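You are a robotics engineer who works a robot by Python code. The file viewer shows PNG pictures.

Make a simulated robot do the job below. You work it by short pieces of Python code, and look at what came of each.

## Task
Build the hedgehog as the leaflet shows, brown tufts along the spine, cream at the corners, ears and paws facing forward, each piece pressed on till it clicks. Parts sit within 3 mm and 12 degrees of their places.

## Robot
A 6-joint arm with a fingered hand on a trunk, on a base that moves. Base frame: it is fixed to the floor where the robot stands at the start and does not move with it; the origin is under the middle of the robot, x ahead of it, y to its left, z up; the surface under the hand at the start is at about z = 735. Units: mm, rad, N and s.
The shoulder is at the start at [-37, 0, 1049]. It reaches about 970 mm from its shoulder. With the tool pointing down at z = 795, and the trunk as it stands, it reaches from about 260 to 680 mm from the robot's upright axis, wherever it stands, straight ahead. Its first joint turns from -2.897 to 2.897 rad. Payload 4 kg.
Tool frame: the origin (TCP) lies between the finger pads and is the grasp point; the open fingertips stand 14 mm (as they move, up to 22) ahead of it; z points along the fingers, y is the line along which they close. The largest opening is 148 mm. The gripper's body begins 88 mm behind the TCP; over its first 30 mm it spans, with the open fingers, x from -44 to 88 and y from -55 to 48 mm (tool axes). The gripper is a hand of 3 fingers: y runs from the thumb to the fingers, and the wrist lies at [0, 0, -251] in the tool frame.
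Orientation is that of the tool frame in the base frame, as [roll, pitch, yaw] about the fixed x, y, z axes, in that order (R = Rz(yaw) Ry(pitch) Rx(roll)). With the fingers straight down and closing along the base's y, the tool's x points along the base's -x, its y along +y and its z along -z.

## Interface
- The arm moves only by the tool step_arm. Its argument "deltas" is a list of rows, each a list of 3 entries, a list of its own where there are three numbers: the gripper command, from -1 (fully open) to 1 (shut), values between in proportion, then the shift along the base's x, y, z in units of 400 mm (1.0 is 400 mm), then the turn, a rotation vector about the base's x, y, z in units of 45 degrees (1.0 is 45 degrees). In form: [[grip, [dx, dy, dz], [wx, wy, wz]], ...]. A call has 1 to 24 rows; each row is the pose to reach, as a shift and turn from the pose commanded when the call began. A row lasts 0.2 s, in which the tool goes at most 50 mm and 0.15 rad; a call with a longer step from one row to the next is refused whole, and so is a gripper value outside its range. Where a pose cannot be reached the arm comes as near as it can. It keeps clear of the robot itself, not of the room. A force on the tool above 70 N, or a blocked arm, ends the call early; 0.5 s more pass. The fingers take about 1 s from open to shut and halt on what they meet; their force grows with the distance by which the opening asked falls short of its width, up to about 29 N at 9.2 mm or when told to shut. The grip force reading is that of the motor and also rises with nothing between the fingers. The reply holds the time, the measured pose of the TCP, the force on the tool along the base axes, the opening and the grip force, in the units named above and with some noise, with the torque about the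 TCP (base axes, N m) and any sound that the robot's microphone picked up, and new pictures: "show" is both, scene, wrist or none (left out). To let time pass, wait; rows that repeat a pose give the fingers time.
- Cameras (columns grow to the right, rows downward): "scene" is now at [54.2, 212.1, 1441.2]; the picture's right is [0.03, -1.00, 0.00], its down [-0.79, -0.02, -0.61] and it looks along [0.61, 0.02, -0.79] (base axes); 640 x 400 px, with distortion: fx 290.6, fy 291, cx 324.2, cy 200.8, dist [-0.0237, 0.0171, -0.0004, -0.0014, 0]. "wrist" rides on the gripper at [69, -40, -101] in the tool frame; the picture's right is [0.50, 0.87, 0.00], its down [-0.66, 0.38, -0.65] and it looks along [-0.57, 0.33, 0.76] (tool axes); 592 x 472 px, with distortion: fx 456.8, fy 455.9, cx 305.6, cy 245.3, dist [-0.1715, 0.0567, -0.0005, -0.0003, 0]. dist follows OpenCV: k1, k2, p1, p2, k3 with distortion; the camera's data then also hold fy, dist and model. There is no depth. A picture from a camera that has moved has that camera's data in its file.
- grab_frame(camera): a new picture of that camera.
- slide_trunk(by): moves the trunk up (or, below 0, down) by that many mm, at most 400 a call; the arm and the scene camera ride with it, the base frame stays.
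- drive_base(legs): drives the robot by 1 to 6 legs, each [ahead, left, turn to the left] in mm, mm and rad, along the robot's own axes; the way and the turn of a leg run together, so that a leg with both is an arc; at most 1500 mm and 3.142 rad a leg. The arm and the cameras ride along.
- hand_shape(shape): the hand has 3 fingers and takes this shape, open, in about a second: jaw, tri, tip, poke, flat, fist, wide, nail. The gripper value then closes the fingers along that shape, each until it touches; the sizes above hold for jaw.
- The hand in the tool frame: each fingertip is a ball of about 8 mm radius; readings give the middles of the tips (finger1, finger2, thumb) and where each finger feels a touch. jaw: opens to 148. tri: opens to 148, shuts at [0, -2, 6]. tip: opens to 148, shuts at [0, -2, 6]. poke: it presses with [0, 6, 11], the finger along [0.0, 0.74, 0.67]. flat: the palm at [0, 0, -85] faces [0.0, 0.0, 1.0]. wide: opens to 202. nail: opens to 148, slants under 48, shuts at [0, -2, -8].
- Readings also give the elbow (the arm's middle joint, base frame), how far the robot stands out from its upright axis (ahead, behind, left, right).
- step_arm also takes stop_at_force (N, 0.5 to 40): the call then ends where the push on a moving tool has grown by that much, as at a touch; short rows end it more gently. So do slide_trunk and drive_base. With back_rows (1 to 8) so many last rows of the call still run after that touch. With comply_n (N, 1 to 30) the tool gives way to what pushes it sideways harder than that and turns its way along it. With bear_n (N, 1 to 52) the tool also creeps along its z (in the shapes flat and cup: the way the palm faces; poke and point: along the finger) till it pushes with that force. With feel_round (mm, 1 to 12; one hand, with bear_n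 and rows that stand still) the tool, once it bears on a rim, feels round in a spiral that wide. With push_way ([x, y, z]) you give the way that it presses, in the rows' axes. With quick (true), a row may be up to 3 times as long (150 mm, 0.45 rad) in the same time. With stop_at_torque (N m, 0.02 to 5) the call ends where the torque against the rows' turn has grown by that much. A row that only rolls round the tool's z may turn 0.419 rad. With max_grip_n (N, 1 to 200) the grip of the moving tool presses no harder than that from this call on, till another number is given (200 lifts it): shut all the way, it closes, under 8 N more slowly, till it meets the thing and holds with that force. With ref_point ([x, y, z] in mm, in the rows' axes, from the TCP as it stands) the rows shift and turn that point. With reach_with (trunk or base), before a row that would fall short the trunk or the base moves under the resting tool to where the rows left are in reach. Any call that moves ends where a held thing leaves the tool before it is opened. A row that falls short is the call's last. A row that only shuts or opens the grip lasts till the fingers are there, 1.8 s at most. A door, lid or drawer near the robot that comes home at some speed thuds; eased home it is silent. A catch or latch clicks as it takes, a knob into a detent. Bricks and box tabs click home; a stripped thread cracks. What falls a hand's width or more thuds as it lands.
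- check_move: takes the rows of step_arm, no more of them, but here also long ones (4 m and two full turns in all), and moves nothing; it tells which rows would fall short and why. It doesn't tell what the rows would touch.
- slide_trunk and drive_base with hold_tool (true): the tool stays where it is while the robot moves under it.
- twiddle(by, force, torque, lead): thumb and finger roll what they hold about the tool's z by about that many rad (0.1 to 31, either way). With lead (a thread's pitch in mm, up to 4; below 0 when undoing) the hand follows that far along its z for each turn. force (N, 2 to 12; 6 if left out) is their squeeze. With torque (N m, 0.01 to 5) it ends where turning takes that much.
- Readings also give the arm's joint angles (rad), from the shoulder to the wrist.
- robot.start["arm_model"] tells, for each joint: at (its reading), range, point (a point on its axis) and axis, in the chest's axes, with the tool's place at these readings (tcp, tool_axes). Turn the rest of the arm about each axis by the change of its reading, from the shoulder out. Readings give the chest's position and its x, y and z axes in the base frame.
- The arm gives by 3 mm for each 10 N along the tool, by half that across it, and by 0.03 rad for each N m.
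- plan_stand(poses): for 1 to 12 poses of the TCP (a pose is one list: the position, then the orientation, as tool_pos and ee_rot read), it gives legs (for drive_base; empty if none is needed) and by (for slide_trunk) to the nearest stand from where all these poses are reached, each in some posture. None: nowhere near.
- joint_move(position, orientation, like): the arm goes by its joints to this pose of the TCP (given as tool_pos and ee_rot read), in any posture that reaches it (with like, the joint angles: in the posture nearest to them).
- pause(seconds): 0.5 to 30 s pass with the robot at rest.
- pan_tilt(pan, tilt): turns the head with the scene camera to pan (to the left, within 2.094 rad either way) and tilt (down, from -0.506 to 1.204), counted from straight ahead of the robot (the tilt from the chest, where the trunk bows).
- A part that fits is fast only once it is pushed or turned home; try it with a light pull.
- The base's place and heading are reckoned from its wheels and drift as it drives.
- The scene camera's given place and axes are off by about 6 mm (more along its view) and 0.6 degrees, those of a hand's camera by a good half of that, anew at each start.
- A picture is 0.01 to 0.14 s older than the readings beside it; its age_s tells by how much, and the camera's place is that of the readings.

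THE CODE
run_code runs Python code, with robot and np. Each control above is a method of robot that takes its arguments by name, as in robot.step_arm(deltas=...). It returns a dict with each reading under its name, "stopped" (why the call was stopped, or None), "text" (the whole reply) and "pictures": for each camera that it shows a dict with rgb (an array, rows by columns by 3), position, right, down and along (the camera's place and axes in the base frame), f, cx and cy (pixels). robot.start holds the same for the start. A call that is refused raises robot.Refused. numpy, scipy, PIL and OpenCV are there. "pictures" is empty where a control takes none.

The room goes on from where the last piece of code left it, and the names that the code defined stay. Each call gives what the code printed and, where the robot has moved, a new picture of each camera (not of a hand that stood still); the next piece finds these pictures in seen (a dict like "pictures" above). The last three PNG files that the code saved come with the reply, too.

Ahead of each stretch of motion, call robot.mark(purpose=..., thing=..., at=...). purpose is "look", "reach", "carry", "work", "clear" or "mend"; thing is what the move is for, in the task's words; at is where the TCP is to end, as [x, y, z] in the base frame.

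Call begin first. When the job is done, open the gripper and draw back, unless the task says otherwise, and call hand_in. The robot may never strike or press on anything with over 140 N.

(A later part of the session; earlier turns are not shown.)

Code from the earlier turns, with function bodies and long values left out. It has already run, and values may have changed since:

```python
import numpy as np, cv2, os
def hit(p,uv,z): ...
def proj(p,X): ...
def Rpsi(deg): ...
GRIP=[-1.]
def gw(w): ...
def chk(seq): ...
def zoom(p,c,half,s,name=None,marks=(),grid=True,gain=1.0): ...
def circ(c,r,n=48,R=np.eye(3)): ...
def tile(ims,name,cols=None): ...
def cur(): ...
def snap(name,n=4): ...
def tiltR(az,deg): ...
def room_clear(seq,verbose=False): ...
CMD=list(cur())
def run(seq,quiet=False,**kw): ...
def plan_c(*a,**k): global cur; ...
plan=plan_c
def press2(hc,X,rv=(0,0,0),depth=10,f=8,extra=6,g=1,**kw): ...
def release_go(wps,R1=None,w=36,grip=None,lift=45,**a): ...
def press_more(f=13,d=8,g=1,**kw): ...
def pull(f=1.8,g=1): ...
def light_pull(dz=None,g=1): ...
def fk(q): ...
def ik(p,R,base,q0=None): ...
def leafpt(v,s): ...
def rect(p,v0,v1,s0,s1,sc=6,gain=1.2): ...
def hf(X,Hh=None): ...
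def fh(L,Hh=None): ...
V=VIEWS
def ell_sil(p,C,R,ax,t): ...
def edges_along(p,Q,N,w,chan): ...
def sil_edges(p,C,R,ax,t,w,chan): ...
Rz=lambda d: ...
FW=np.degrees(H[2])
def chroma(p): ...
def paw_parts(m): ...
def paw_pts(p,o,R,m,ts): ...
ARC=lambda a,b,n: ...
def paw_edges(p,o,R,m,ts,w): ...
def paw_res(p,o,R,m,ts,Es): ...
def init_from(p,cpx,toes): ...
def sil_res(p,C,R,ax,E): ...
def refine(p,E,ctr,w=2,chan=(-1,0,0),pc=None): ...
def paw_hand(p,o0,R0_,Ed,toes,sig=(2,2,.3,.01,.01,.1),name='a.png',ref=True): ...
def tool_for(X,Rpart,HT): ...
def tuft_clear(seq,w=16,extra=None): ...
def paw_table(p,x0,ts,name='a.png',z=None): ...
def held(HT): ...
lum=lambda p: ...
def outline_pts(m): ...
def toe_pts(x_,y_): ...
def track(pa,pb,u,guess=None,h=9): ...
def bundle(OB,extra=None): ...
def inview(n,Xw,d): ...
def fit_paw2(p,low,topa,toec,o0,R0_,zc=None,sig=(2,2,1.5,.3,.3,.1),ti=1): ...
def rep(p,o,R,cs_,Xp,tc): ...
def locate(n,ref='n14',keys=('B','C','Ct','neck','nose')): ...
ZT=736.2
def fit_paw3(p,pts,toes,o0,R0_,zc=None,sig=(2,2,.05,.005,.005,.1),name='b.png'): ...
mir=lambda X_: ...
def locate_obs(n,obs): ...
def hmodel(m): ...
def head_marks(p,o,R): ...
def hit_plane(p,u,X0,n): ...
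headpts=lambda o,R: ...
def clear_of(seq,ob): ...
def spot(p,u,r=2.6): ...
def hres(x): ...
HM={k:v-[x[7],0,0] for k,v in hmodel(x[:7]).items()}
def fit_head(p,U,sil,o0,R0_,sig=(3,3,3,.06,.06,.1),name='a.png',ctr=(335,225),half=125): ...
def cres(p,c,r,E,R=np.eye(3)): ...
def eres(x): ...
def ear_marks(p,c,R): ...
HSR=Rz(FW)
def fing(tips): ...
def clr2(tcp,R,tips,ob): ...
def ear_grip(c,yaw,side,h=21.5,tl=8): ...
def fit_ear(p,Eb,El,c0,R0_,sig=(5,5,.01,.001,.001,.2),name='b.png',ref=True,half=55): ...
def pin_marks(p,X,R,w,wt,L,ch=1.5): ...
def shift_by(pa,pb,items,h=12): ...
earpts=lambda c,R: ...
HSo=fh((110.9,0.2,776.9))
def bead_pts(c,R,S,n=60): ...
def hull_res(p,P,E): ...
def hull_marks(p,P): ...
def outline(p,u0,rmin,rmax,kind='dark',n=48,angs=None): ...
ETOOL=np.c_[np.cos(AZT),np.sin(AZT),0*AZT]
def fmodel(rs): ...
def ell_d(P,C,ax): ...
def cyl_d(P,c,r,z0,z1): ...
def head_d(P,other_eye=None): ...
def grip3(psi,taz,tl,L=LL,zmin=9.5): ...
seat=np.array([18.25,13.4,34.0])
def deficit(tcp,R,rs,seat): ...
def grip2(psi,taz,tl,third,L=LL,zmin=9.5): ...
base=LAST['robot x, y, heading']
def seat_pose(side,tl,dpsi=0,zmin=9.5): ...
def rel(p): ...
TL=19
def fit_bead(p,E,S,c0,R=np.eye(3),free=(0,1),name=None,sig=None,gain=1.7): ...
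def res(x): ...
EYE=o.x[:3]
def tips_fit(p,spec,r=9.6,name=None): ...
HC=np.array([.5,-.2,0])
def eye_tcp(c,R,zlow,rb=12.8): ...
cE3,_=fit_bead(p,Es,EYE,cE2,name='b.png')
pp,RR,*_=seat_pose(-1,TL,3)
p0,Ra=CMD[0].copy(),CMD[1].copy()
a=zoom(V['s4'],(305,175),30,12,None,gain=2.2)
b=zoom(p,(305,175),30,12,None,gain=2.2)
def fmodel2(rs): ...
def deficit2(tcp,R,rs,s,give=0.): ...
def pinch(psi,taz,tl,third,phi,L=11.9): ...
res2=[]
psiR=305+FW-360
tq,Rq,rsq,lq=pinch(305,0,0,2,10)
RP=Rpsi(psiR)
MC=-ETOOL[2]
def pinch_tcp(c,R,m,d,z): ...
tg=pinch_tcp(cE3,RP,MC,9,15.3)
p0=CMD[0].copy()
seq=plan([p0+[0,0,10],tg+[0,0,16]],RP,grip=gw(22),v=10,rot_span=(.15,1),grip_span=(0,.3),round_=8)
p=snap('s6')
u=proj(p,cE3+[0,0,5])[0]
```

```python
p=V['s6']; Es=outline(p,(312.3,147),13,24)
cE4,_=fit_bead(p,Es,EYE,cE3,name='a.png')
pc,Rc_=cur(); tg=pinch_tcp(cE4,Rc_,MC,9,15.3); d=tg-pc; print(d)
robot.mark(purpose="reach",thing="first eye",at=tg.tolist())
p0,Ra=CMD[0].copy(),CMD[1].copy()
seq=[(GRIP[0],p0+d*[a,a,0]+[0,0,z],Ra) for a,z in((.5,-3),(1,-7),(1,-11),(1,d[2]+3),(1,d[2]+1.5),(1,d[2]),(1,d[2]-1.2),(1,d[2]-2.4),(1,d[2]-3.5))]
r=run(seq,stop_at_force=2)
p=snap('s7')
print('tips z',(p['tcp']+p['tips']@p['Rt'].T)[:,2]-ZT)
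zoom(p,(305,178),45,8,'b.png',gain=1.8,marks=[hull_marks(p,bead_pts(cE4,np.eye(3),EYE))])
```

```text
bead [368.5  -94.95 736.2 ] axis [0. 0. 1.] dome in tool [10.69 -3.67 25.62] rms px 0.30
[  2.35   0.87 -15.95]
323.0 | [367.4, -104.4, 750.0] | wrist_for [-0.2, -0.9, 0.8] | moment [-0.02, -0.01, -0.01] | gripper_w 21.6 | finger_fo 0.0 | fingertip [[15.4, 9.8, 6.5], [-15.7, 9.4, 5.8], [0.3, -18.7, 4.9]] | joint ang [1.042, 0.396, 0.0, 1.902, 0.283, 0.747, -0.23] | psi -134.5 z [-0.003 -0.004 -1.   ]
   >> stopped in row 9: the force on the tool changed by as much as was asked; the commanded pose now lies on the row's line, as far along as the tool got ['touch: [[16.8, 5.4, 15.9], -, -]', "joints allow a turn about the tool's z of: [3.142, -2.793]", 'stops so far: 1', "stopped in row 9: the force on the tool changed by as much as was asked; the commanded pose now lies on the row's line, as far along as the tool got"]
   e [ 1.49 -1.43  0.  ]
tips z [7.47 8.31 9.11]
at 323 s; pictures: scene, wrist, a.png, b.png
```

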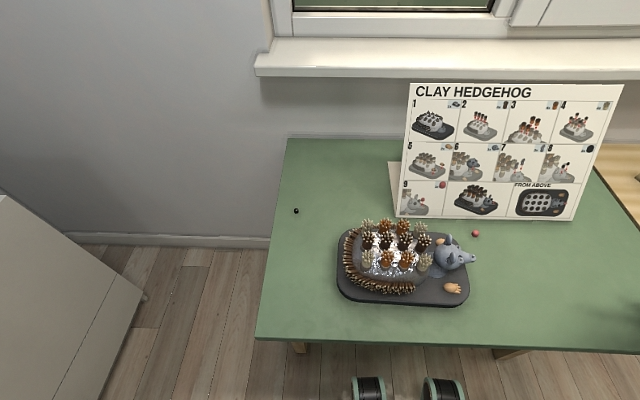

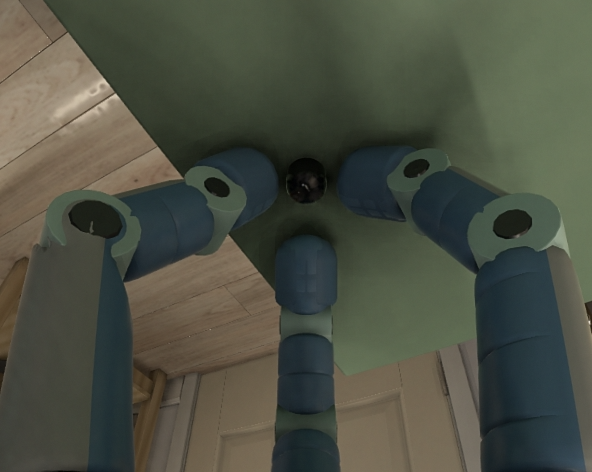

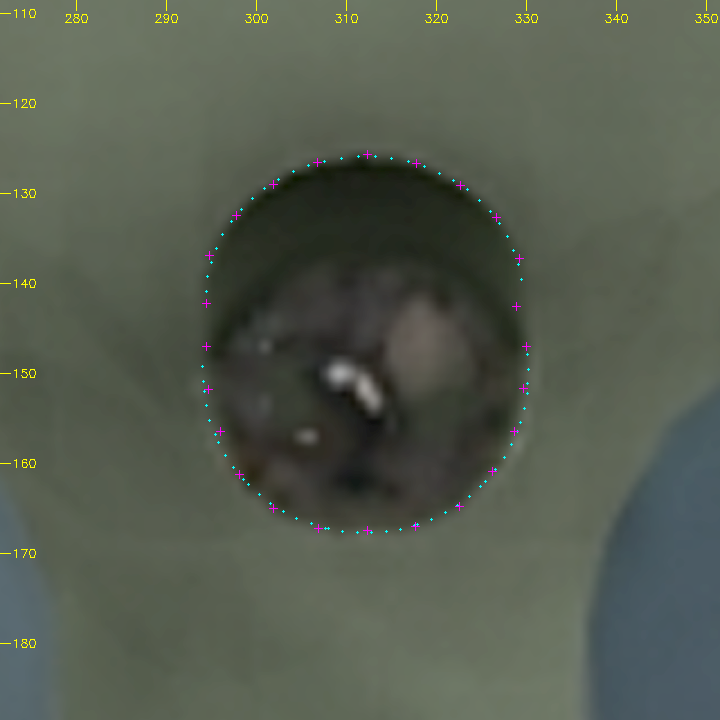

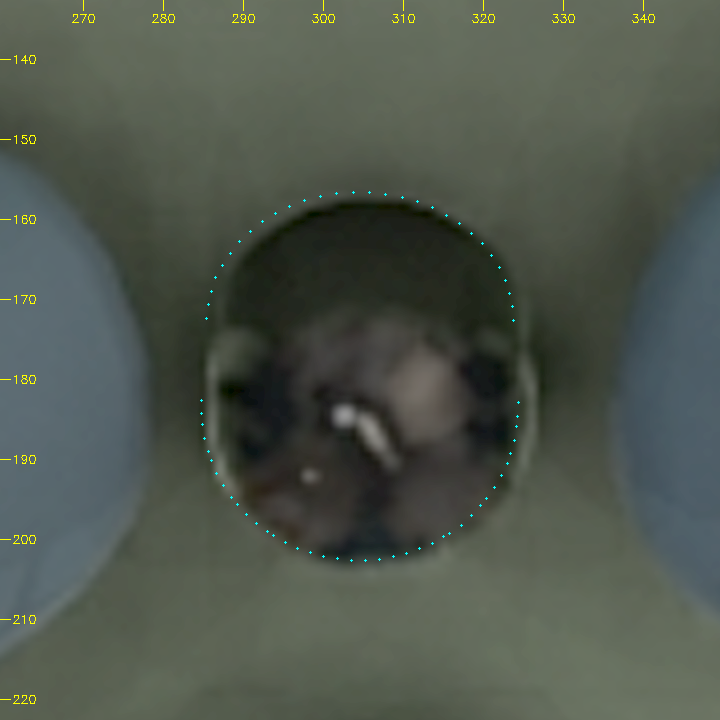

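```python
p0,Ra=CMD[0].copy(),CMD[1].copy()
LT=np.array([.5,.866,0])
d=Ra@(-MC*1.0-LT*.4)
r=run([(GRIP[0],p0+d,Ra),(1,p0+d,Ra),(1,p0+d,Ra)],max_grip_n=2)
p=snap('s8',6)
print('tips z',(p['tcp']+p['tips']@p['Rt'].T)[:,2]-ZT)
zoom(p,(305,178),45,8,'b.png',gain=1.8,marks=[hull_marks(p,bead_pts(cE4,np.eye(3),EYE))])
```

```text
324.1 | [364.7, -105.1, 751.3] | wrist_for [-0.5, 0.1, 1.1] | moment [0.03, -0.02, 0.02] | gripper_w 7.9 | finger_fo 1.6 | fingertip [[13.6, 8.3, 5.6], [-7.6, 4.0, 6.7], [-0.3, -13.9, 6.4]] | joint ang [1.045, 0.396, 0.0, 1.901, 0.283, 0.747, -0.234] | psi -134.5 z [-0.003 -0.004 -1.   ]
   >> None ['mean force: [-0.11, 0.26, 1.24]', 'touch: [[12.2, 1.9, 10.7], -, [4.3, -11.5, 11.6]]', "joints allow a turn about the tool's z of: [3.142, -2.793]", 'stops so far: 1']
   e [-0.57 -1.26  1.3 ]
tips z [9.01 8.01 8.26]
at 324 s; pictures: scene, wrist, b.png
```

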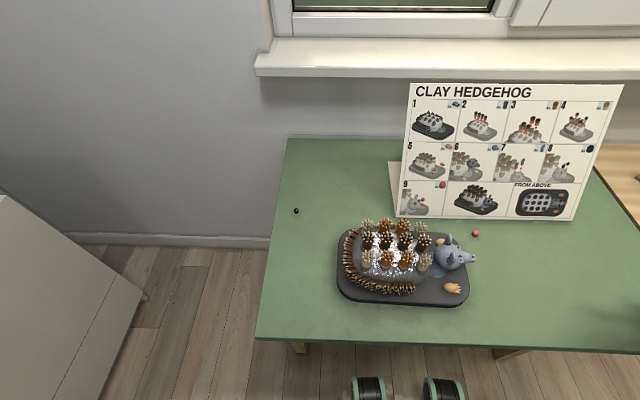

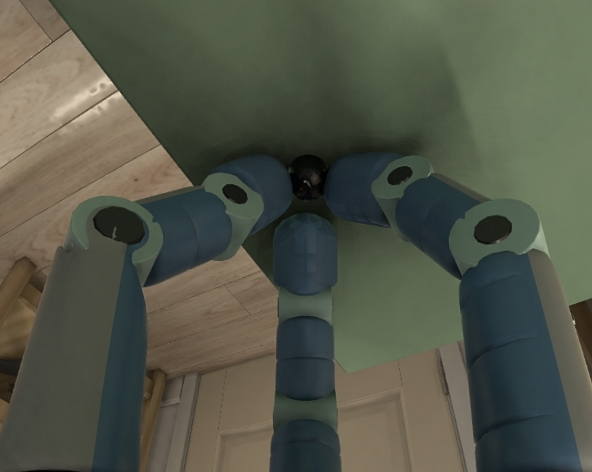

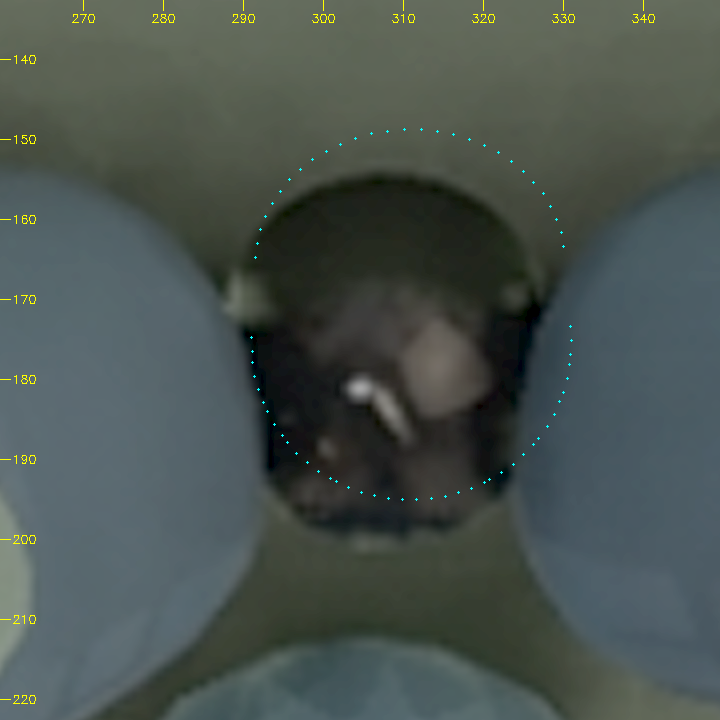

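```python
XiR=HSo+HSR@HM['iR']; XiL=HSo+HSR@HM['iL']
robot.mark(purpose="carry",thing="first eye",at=(HSo+HSR@(seat*[1,-1,1]+tq)).tolist())
p0,Ra=CMD[0].copy(),CMD[1].copy()
r=run([(1,p0+[0,0,z],Ra) for z in(1.2,3,5.5,7)])
p=snap('s9',6)
a=zoom(V['s8'],(307,178),35,10,None,gain=2); b=zoom(p,(307,178),35,10,None,gain=2); tile([a,b],'a.png')
```

```text
325.2 | [366.0, -103.3, 758.7] | wrist_for [0.0, -0.6, -0.3] | moment [0.02, 0.0, 0.0] | gripper_w 7.5 | finger_fo 1.7 | fingertip [[11.7, 7.8, 5.6], [-5.2, 3.6, 4.5], [1.3, -12.9, 6.1]] | joint ang [1.045, 0.384, 0.0, 1.895, 0.278, 0.766, -0.227] | psi -134.5 z [-0.003 -0.004 -1.   ]
   >> None ['touch: [[9.8, 2.1, 9.3], -, [3.2, -8.3, 9.0]]', "joints allow a turn about the tool's z of: [3.142, -2.793]", 'stops so far: 1']
   e [0.73 0.54 1.7 ]
at 325 s; pictures: scene, wrist, a.png
```

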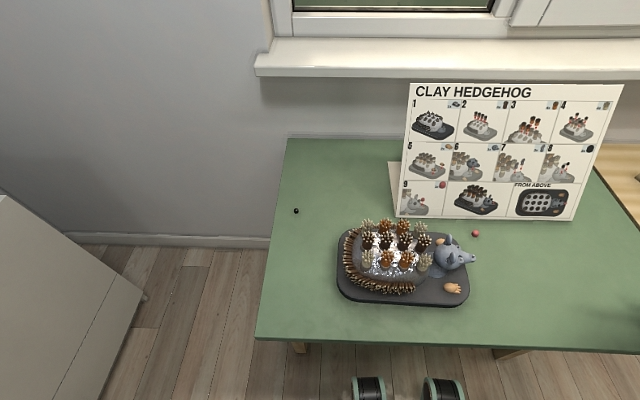

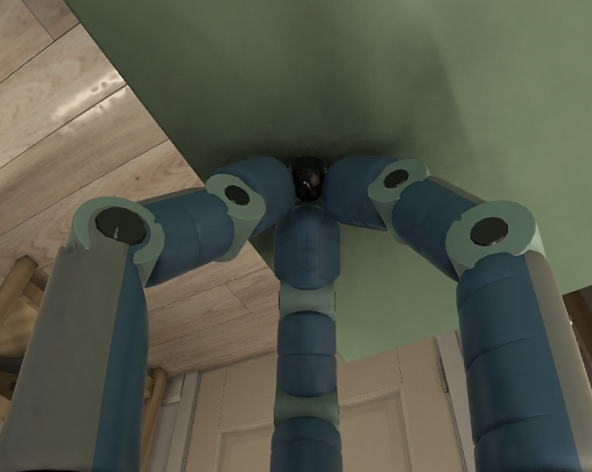

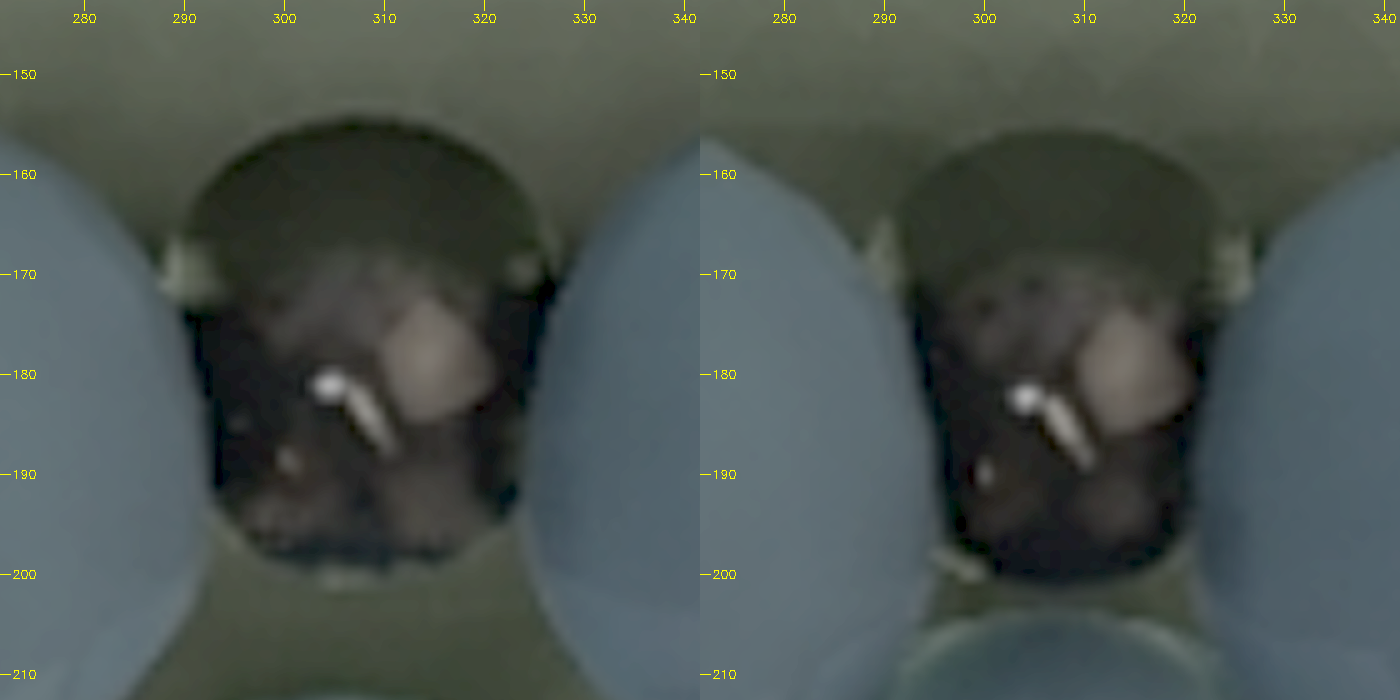

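```python
p0,Ra=CMD[0].copy(),CMD[1].copy()
seq=plan([np.array([374,120,p0[2]+6])],None,v=36)
chk(seq)
r=run(seq)
p=snap('s10',6)
a=zoom(V['s9'],(307,178),35,10,None,gain=2); b=zoom(p,(307,178),35,10,None,gain=2); tile([a,b],'a.png')
print(spot(V['s8'],(304.3,181),1.5),spot(V['s9'],(304,182.3),1.5))
```

```text
9 rows; every row is in reach
327.4 | [373.3, 119.9, 764.0] | wrist_for [0.5, 0.0, -0.4] | moment [0.0, 0.0, 0.02] | gripper_w 7.5 | finger_fo 1.6 | fingertip [[11.7, 7.8, 5.6], [-5.2, 3.6, 4.5], [1.3, -12.9, 6.1]] | joint ang [0.572, 0.079, 0.0, 2.265, 0.213, 0.614, 0.276] | psi -134.6 z [ 0.004  0.    -1.   ]
   >> None ['touch: [[10.1, 1.7, 9.3], -, [4.2, -8.0, 9.6]]', "joints allow a turn about the tool's z of: [2.618, -3.316]", 'stops so far: 1']
   e [-0.7 -0.1  1. ]
[304.59 181.03] [304.35 182.2 ]
at 327 s; pictures: scene, wrist, a.png
```

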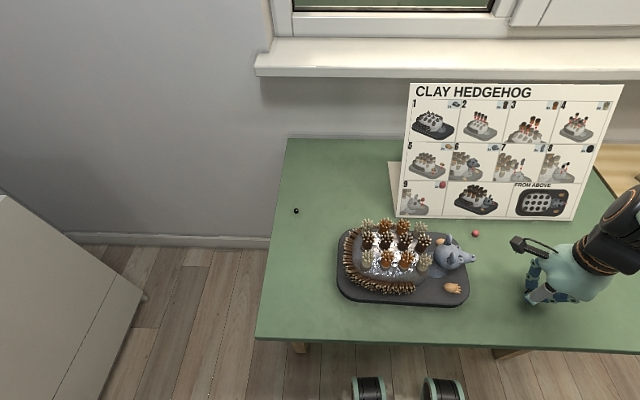

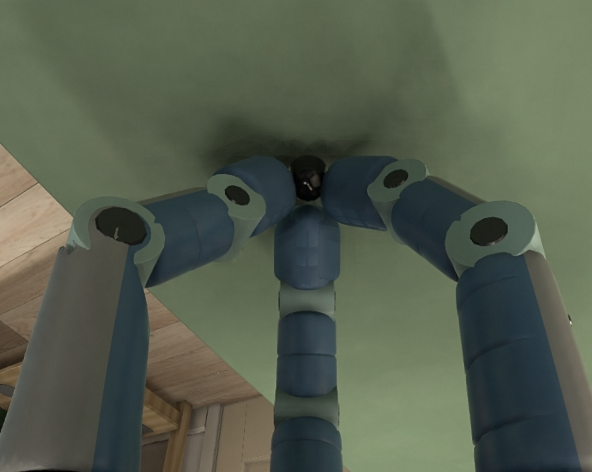

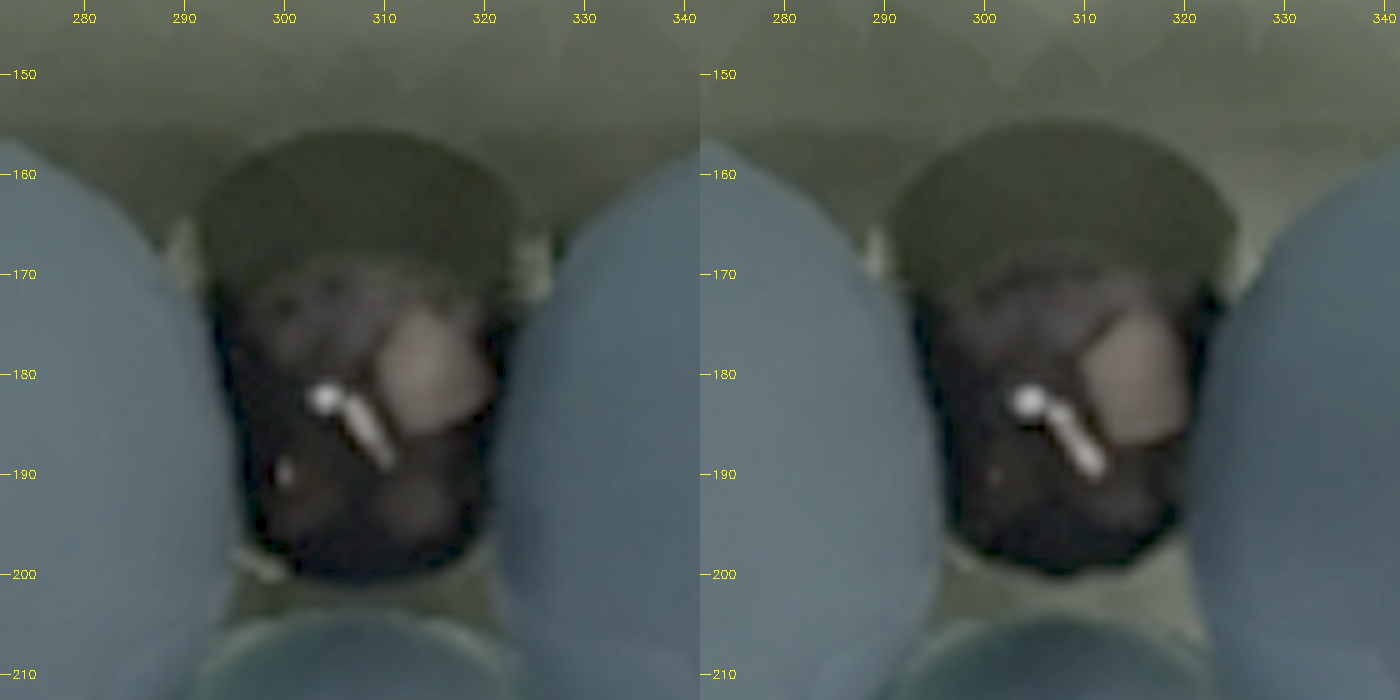

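```python
p=V['s10']
def base_edge(p,u0=(307.7,172),angs=np.arange(-150,-29,8),rmin=12,rmax=22): return outline(p,u0,rmin,rmax,angs=angs)
def eye_in_hand(p,z,E,name=None,guess=(7,-4)):
    c0=p['tcp']+p['Rt']@[guess[0],guess[1],z]; c,R=fit_bead(p,E,EYE,c0,name=name); t=p['Rt'].T@(c-p['tcp']); print('  in tool',t,'m %.2f l %.2f'%((t-HC)@MC,(t-HC)@LT)); return t
for k in('s8','s9','s10'): tE=eye_in_hand(V[k],14.4,base_edge(V[k]),'a.png')
HT=(tE,Rpsi(0).T)
pH=XiR+[0,0,11]-RP@tE; print(pH)
def hd_clear(seq,rs):
    P,Rr=fmodel2(rs); out=[]
    for g,p_,R_ in seq:
        W=(p_+P@R_.T-HSo)@HSR; d=head_d(W); out.append({k:round(float((v-Rr).min()),1) for k,v in d.items()})
    return out
p0=CMD[0].copy()
seq=plan([np.array([p0[0]+2,175,pH[2]+12]),pH+[0,-15,6],pH],RP,v=30,round_=40)
chk(seq); room_clear(seq)
rs=[13,14,6.3]
print(hd_clear(seq,rs)[-5:]); print([s[1].round().tolist() for s in seq])
print(hd_clear([(1,pH-[0,0,z],RP) for z in(5,11,14,16.4)],rs))
```

```text
bead [367.2  -96.32 736.44] axis [0. 0. 1.] dome in tool [ 9.21 -4.5   8.77] rms px 0.09
  in tool [ 9.23 -4.5  14.39] m 9.71 l 0.64
bead [368.09 -94.58 743.72] axis [0. 0. 1.] dome in tool [ 8.78 -4.36  8.77] rms px 0.13
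  in tool [ 8.81 -4.37 14.39] m 9.28 l 0.54
bead [376.17 129.04 749.29] axis [0. 0. 1.] dome in tool [ 9.08 -4.44  8.79] rms px 0.09
  in tool [ 9.07 -4.45 14.4 ] m 9.54 l 0.60
[377.7  268.27 841.75]
9 rows; every row is in reach
{}
[{'skull': 78.5, 'ear': 83.0, 'snout': 62.8, 'npin': 60.1}, {'skull': 54.4, 'ear': 58.3, 'snout': 43.9, 'npin': 39.2}, {'skull': 30.4, 'ear': 30.5, 'snout': 27.6, 'npin': 26.3}, {'skull': 15.9, 'ear': 13.2, 'snout': 17.1, 'npin': 24.2}, {'skull': 10.9, 'ear': 7.4, 'snout': 14.1, 'npin': 24.9}]
[[374.0, 123.0, 768.0], [374.0, 132.0, 783.0], [375.0, 147.0, 808.0], [376.0, 164.0, 832.0], [376.0, 188.0, 848.0], [377.0, 217.0, 851.0], [377.0, 246.0, 848.0], [378.0, 263.0, 844.0], [378.0, 268.0, 842.0]]
[{'skull': 6.9, 'ear': 5.7, 'snout': 9.2, 'npin': 21.2}, {'skull': 2.6, 'ear': 3.9, 'snout': 3.4, 'npin': 17.6}, {'skull': 0.6, 'ear': 2.8, 'snout': 0.5, 'npin': 16.3}, {'skull': -0.8, 'ear': 1.9, 'snout': -1.8, 'npin': 15.5}]
at 327 s; pictures: scene, wrist, a.png
```

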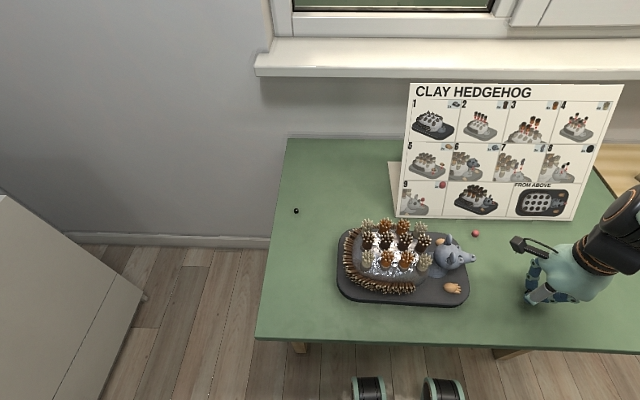

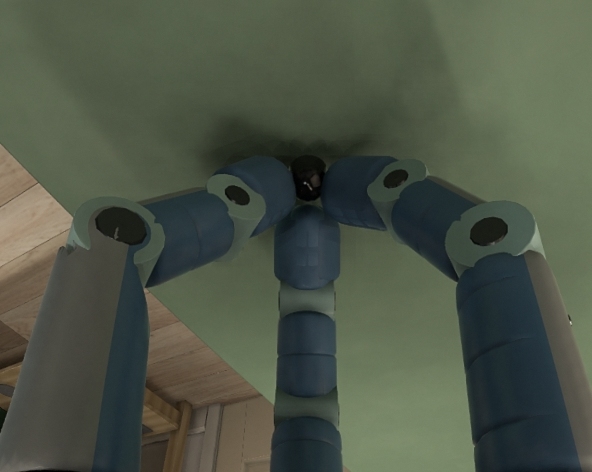

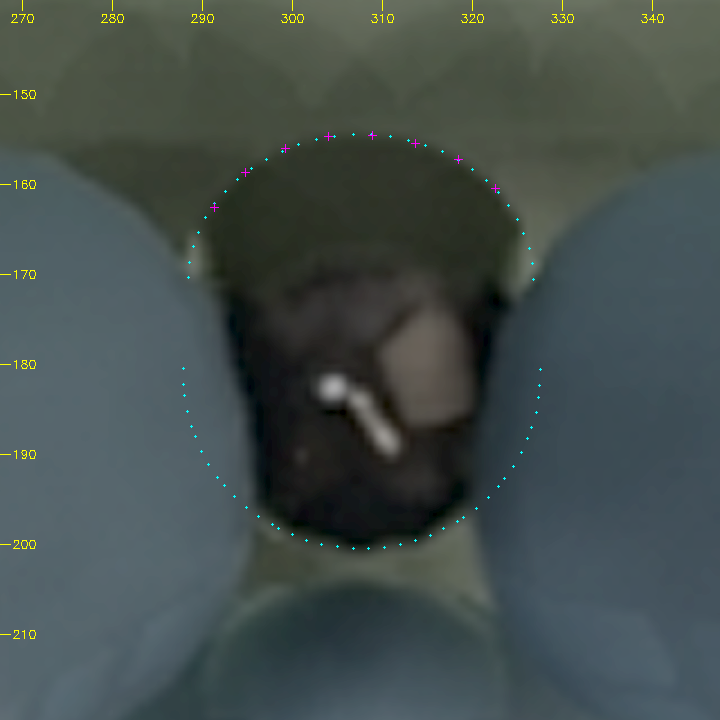

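```python
for dp in(-8,-4,0,4):
    R_=Rpsi(psiR+dp); print(dp,hd_clear([(1,XiR-[0,0,5.4]-R_@tE,R_)],rs),hd_clear([(1,XiR-[0,0,5.4]-R_@tE,R_)],[16.5]*3))
RP=Rpsi(psiR-3); pH=XiR+[0,0,11]-RP@tE
seq=plan([np.array([p0[0]+2,175,pH[2]+12]),pH+[0,-15,6],pH],RP,v=26,round_=40)
robot.mark(purpose="carry",thing="first eye",at=(pH-[0,0,16.4]).tolist())
r=run(seq)
p=snap('s11',6)
c,R=held(HT); print(c-XiR)
zoom(p,(307,165),50,8,'a.png',gain=1.6)
zoom(p,(307,150),100,4,'b.png',gain=1.5,marks=head_marks(p,HSo,HSR)+[hull_marks(p,bead_pts(c,np.eye(3),EYE))])
```

```text
-8 [{'skull': 0.2, 'ear': -0.9, 'snout': -1.4, 'npin': 14.7}] [{'skull': -0.1, 'ear': -2.1, 'snout': -2.1, 'npin': 14.2}]
-4 [{'skull': -0.3, 'ear': 0.5, 'snout': -1.6, 'npin': 15.1}] [{'skull': -0.7, 'ear': -0.6, 'snout': -2.3, 'npin': 14.7}]
0 [{'skull': -0.8, 'ear': 1.9, 'snout': -1.8, 'npin': 15.5}] [{'skull': -1.3, 'ear': 1.0, 'snout': -2.4, 'npin': 15.3}]
4 [{'skull': -1.3, 'ear': 3.3, 'snout': -1.9, 'npin': 15.9}] [{'skull': -2.0, 'ear': 2.5, 'snout': -2.5, 'npin': 16.0}]
329.8 | [377.5, 268.9, 840.8] | wrist_for [-0.5, -0.4, -0.1] | moment [-0.05, -0.02, -0.02] | gripper_w 7.4 | finger_fo 1.9 | fingertip [[11.7, 7.8, 5.6], [-5.2, 3.6, 4.5], [1.3, -12.9, 6.1]] | joint ang [0.138, -0.129, 0.0, 2.213, 0.047, 0.833, 0.899] | psi -137.6 z [-0.     0.003 -1.   ]
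   >> None ['touch: [[10.2, 0.9, 9.5], -, [4.0, -7.5, 8.9]]', "joints allow a turn about the tool's z of: [2.094, -3.84]", 'stops so far: 1']
   e [ 0.3   0.45 -0.95]
[-0.29 -0.39  9.86]
at 330 s; pictures: scene, wrist, a.png, b.png
```

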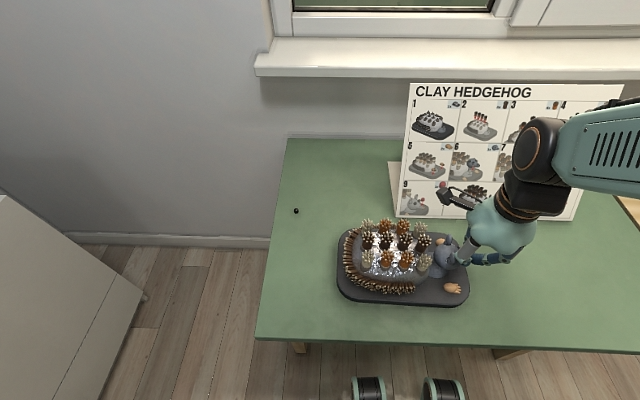

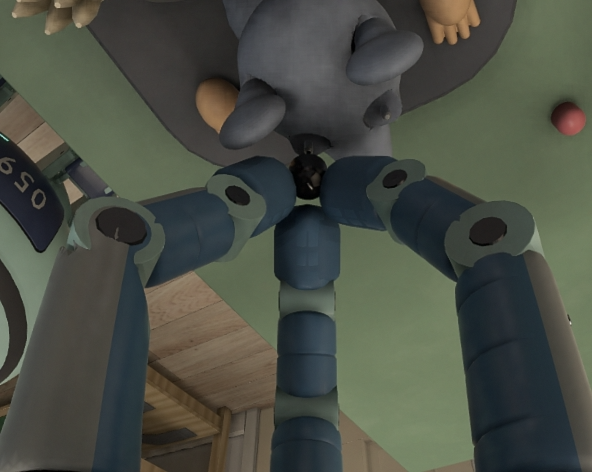

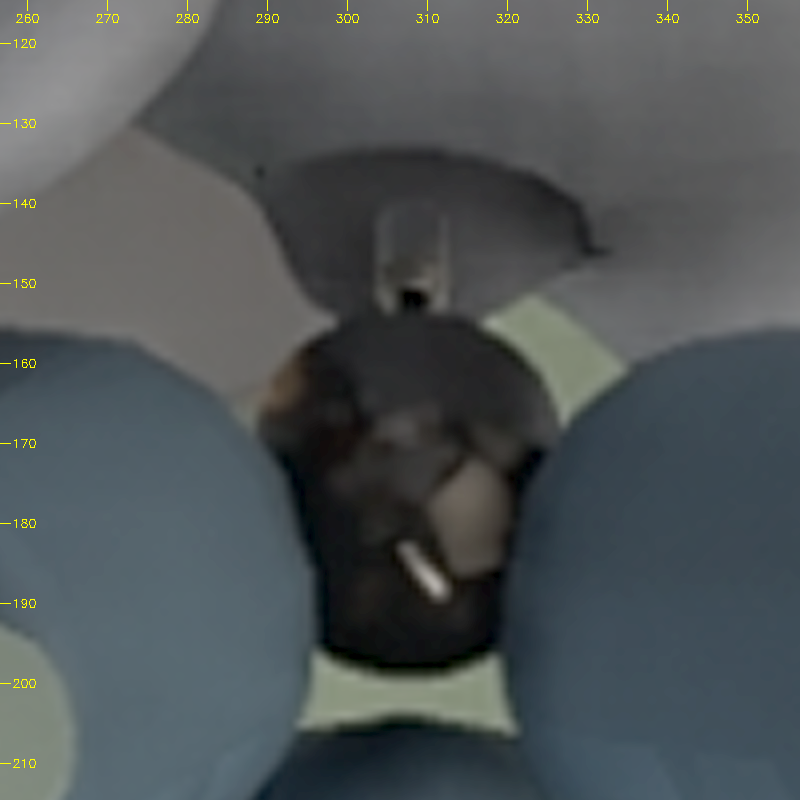

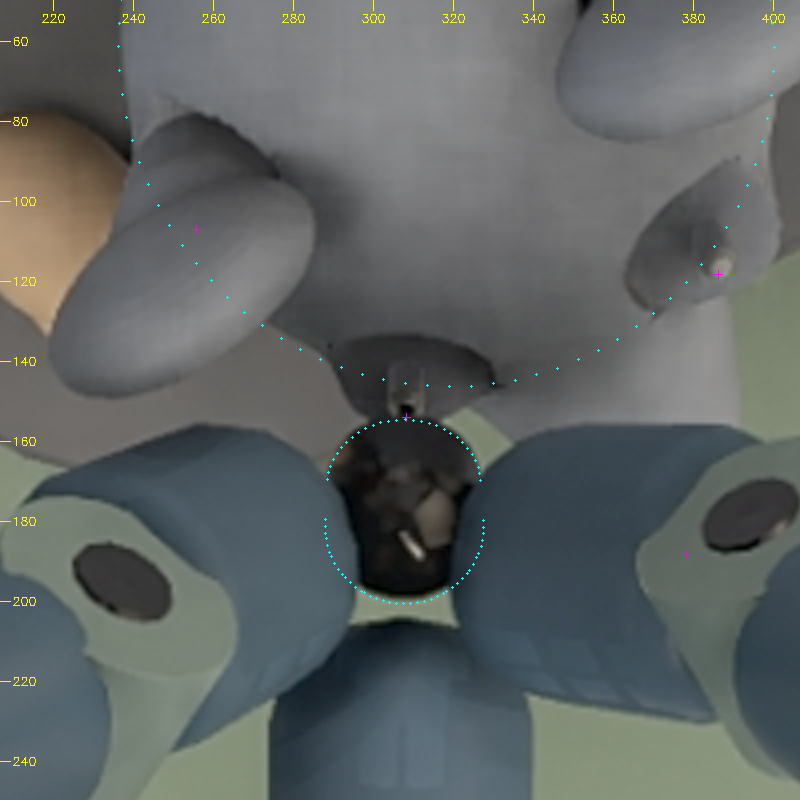

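```python
p=V['s11']
Eb=[(298.5,155.6),(301.5,154.4),(315,154.8),(318,156.1),(321,158.2),(323.5,160.7),(325.5,164),(291,161.6),(293.5,159),(302,198.6),(307,199.3),(312,198.8)]
tE=eye_in_hand(p,15.0,np.array(Eb),'a.png'); HT=(tE,Rpsi(0).T)
Xp=hit(p,(308.2,152.0),XiR[2]); print('pin',Xp-XiR)
uL=spot(p,(387,116.3)); print(uL,'left pin',hit(p,uL,XiL[2])-XiL)
c,_=held(HT); d=Xp+[0,0,2.5]-c; print(d)
p0,Ra=CMD[0].copy(),CMD[1].copy()
r=run([(1,p0+d*[a,a,b],Ra) for a,b in((.7,.3),(1,.75),(1,1))])
p=snap('s12',6)
sh=shift_by(V['s11'],p,[(uL,XiL[2]),((330,146),XiR[2]-4),((310,133.5),XiR[2]-1),((236,110),760)],h=8)
c,_=held(HT); print('eye - pin',c-Xp-sh)
zoom(p,(307,165),50,8,'b.png',gain=1.6,marks=[hull_marks(p,bead_pts(c,np.eye(3),EYE)),proj(p,Xp+sh),proj(p,circ(Xp+sh-[0,0,5.4],1.5,12))])
```

```text
bead [380.61 277.43 825.6 ] axis [0. 0. 1.] dome in tool [ 9.06 -4.44  9.39] rms px 0.06
  in tool [ 9.05 -4.42 15.01] m 9.51 l 0.62
pin [0.26 0.62 0.  ]
[387.55 116.48] left pin [0.5  0.38 0.  ]
[ 0.54  1.05 -6.76]
330.7 | [378.1, 269.7, 834.1] | wrist_for [-0.2, -0.7, -0.1] | moment [0.02, 0.02, 0.0] | gripper_w 7.4 | finger_fo 2.8 | fingertip [[11.7, 7.8, 5.6], [-5.2, 3.6, 4.5], [1.3, -12.9, 6.1]] | joint ang [0.136, -0.119, 0.0, 2.22, 0.049, 0.813, 0.899] | psi -137.6 z [ 0.001  0.005 -1.   ]
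   >> None ['touch: [[10.2, 1.0, 9.3], -, [4.1, -7.2, 9.0]]', "joints allow a turn about the tool's z of: [2.094, -3.84]", 'stops so far: 1']
   e [ 0.36  0.2  -0.89]
shift [[0.2, 0.6], [-1.0, -23.7], [8.5, -0.8], [-0.4, -0.5]]
eye - pin [0.28 0.7  2.89]
at 331 s; pictures: scene, wrist, a.png, b.png
```

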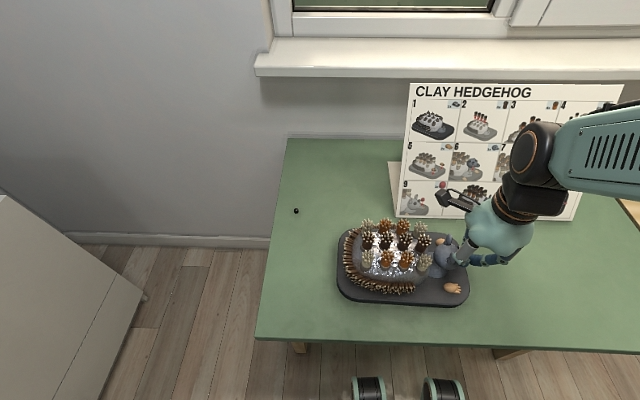

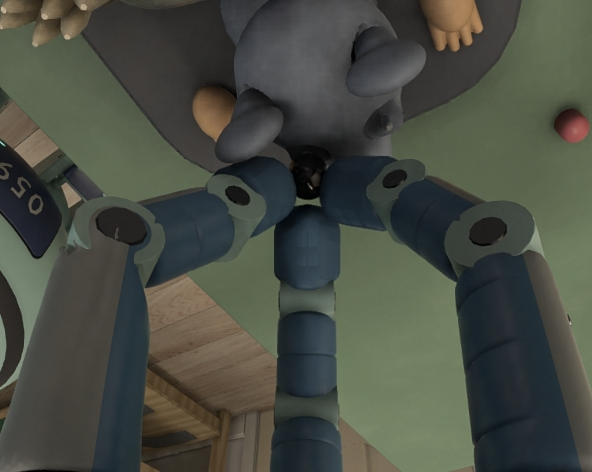

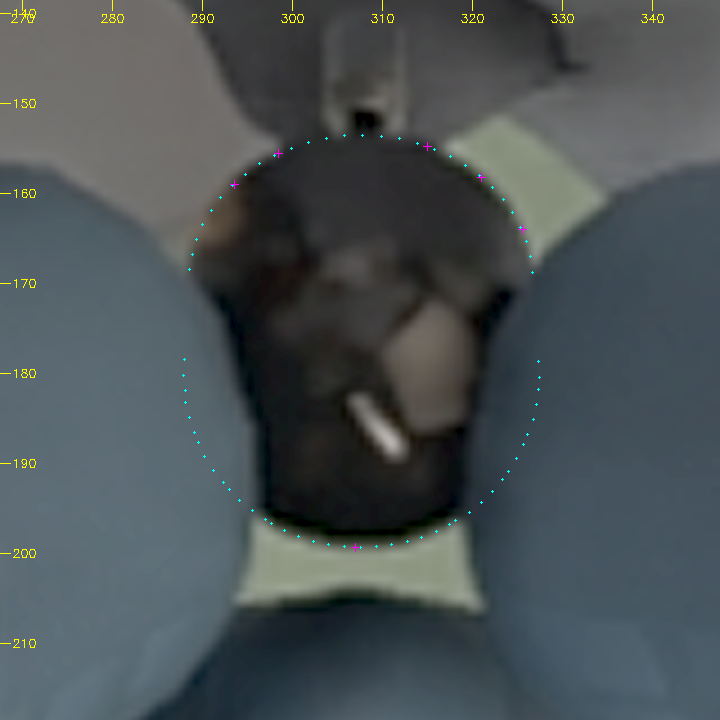

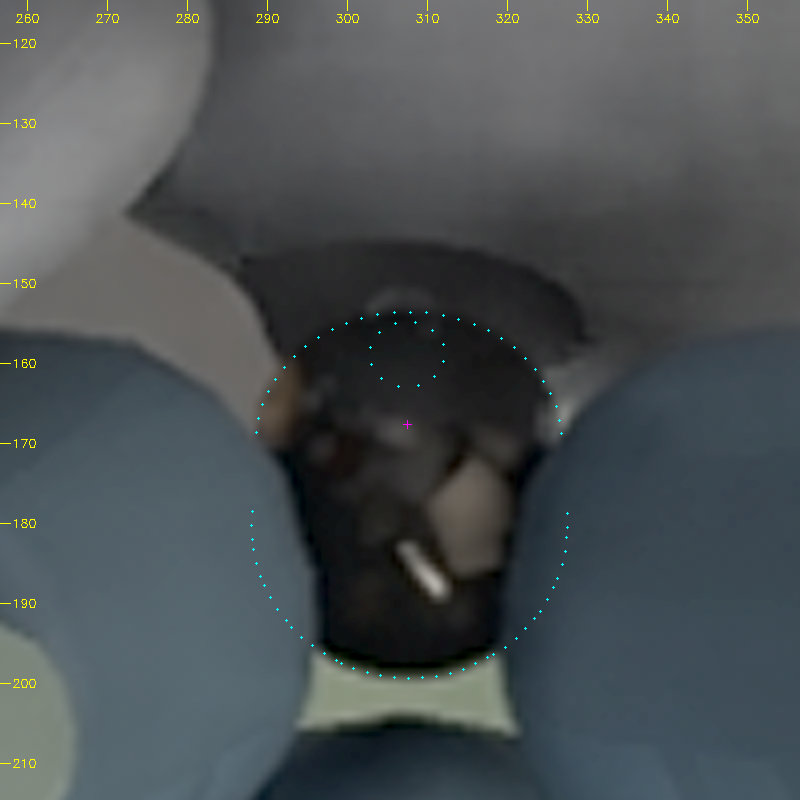

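```python
pa,pb=V['s11'],V['s12']
zp=XiR[2]-5.4
print('pin foot',hit(pb,(306.7,150.7),zp)-hit(pa,(308.2,139.6),zp))
uL2=spot(pb,proj(pb,hit(pa,uL,XiL[2])+[.2,.6,0])[0]); print('left pin',hit(pb,uL2,XiL[2])-hit(pa,uL,XiL[2]))
print('rim corner',hit(pb,(330,157.8),XiR[2]-4)-hit(pa,(331,146),XiR[2]-4))
print('rim',hit(pb,(307,144.8),XiR[2]-1)-hit(pa,(308.5,133.2),XiR[2]-1))
c,_=held(HT); print('eye-pin(old)',c-Xp)
tile([zoom(pa,(308,145),18,18,None,gain=2.6),zoom(pb,(307,156),18,18,None,gain=3.2)],'a.png')
```

```text
pin foot [0.06 0.67 0.  ]
left pin [0.07 0.8  0.  ]
rim corner [-0.06  0.52  0.  ]
rim [0.05 0.57 0.  ]
eye-pin(old) [0.16 0.02 2.89]
at 331 s; pictures: a.png
```

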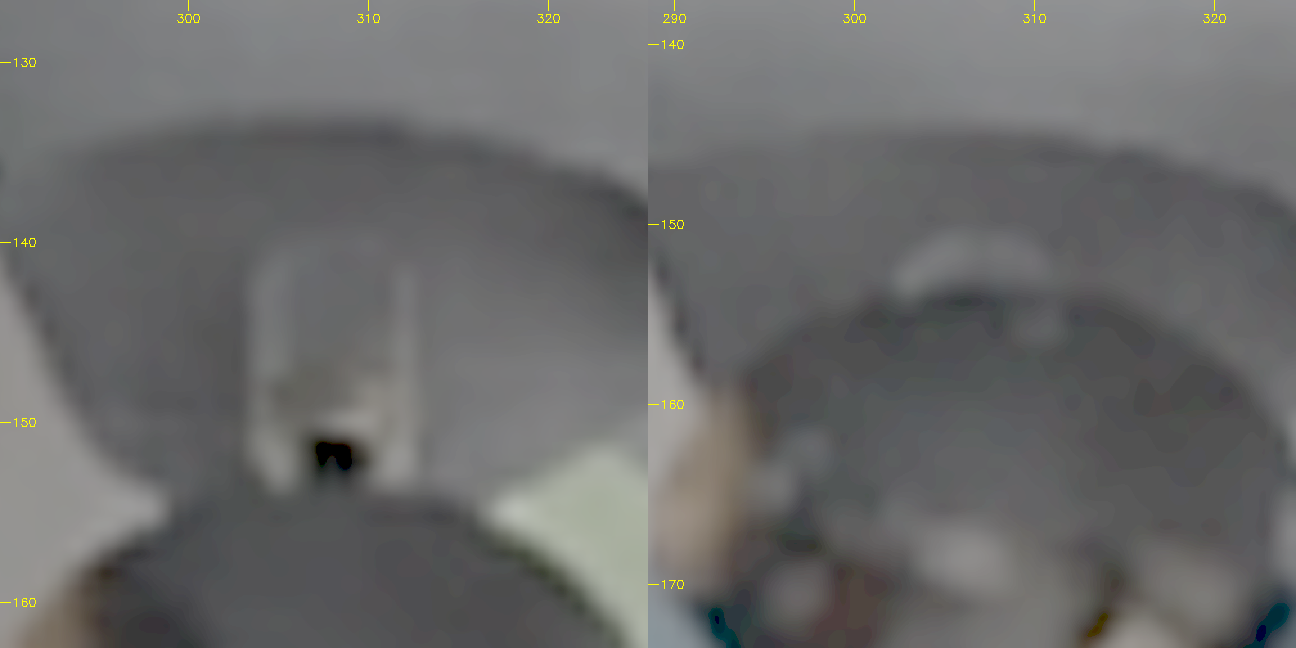

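```python
Xp2=Xp+[.05,.65,0]
robot.mark(purpose="work",thing="first eye",at=(CMD[0]+[0,.6,-8.3]).tolist())
p0,Ra=CMD[0].copy(),CMD[1].copy(); d=np.array([-.1,.6,0])
r=run([(1,p0+d+[0,0,-z],Ra) for z in(.6,2,3.5,5,6.3)],stop_at_force=2)
p=snap('s13',6)
c,_=held(HT); print('eye - pin',c-Xp2)
uL3=spot(p,proj(p,hit(pb,uL2,XiL[2]))[0]); print('left pin',hit(p,uL3,XiL[2])-hit(pb,uL2,XiL[2]))
zoom(p,(307,170),45,9,'b.png',gain=2,marks=[hull_marks(p,bead_pts(c,np.eye(3),EYE)),proj(p,Xp2)])
```

```text
332.1 | [375.9, 269.2, 829.0] | wrist_for [0.5, 0.1, 0.5] | moment [-0.01, 0.0, 0.0] | gripper_w 7.4 | finger_fo 2.1 | fingertip [[11.7, 7.8, 5.6], [-5.2, 3.6, 4.5], [-0.1, -12.0, 6.3]] | joint ang [0.133, -0.106, 0.0, 2.229, 0.049, 0.794, 0.901] | psi -137.6 z [-0.     0.003 -1.   ]
   >> None ['touch: [[10.0, 1.4, 9.1], -, [3.6, -8.1, 9.4]]', "joints allow a turn about the tool's z of: [2.094, -3.84]", 'stops so far: 1']
   e [-1.74 -0.9   0.31]
eye - pin [-1.12 -0.76 -2.27]
left pin [-0.45 -1.3   0.  ]
at 332 s; pictures: scene, wrist, b.png
```

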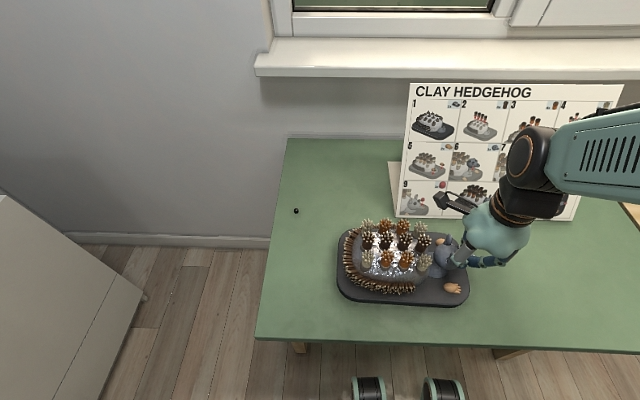

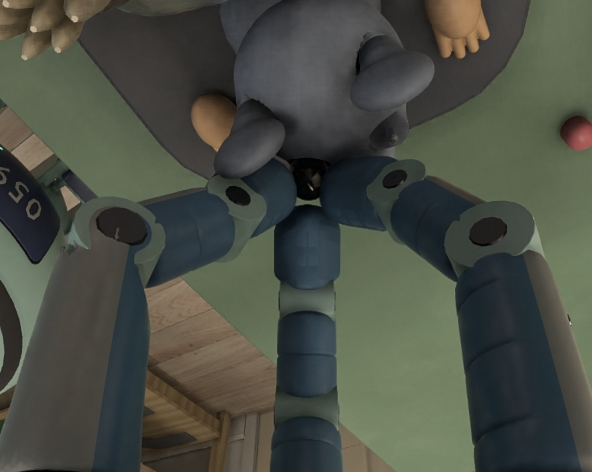

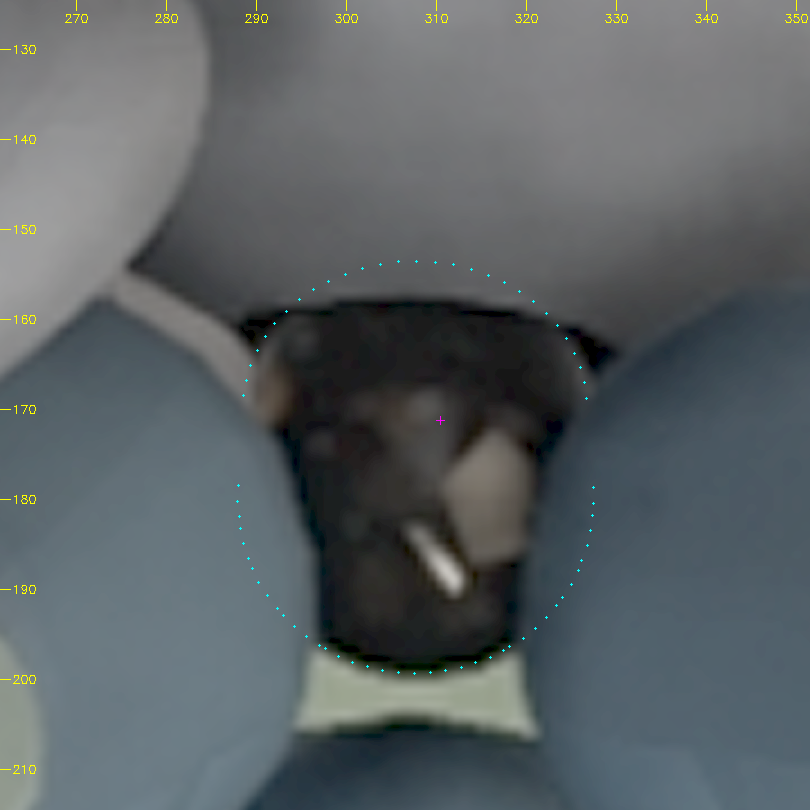

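```python
p0,Ra=CMD[0].copy(),CMD[1].copy()
r=run([(1,p0+[0,0,-z],Ra) for z in(1,2,3,4,5,6)],stop_at_force=6,max_grip_n=4)
p=snap('s14',6)
c,_=held(HT); print('eye - pin',c-Xp2)
zoom(p,(307,170),45,9,'b.png',gain=2,marks=[hull_marks(p,bead_pts(c,np.eye(3),EYE)),proj(p,Xp2)])
```

```text
334.0 | [378.5, 269.9, 827.9] | wrist_for [-1.2, 0.1, 3.5] | moment [0.02, -0.05, 0.02] | gripper_w 5.8 | finger_fo 4.1 | fingertip [[10.5, 5.7, 4.8], [-3.3, 2.0, 2.8], [0.5, -10.2, 5.4]] | joint ang [0.134, -0.103, 0.0, 2.231, 0.051, 0.789, 0.897] | psi -137.6 z [ 0.001  0.005 -1.   ]
   >> stopped in row 6: the force on the tool changed by as much as was asked; the commanded pose now lies on the row's line, as far along as the tool got ['touch: [[9.5, 1.5, 7.8], -, [2.9, -6.5, 7.8]]', "joints allow a turn about the tool's z of: [2.094, -3.84]", 'heard: snap', 'stops so far: 1', "stopped in row 6: the force on the tool changed by as much as was asked; the commanded pose now lies on the row's line, as far along as the tool got"]
   e [ 0.86 -0.2   0.  ]
eye - pin [ 0.28 -1.01 -4.37]
at 334 s; pictures: scene, wrist, b.png
```

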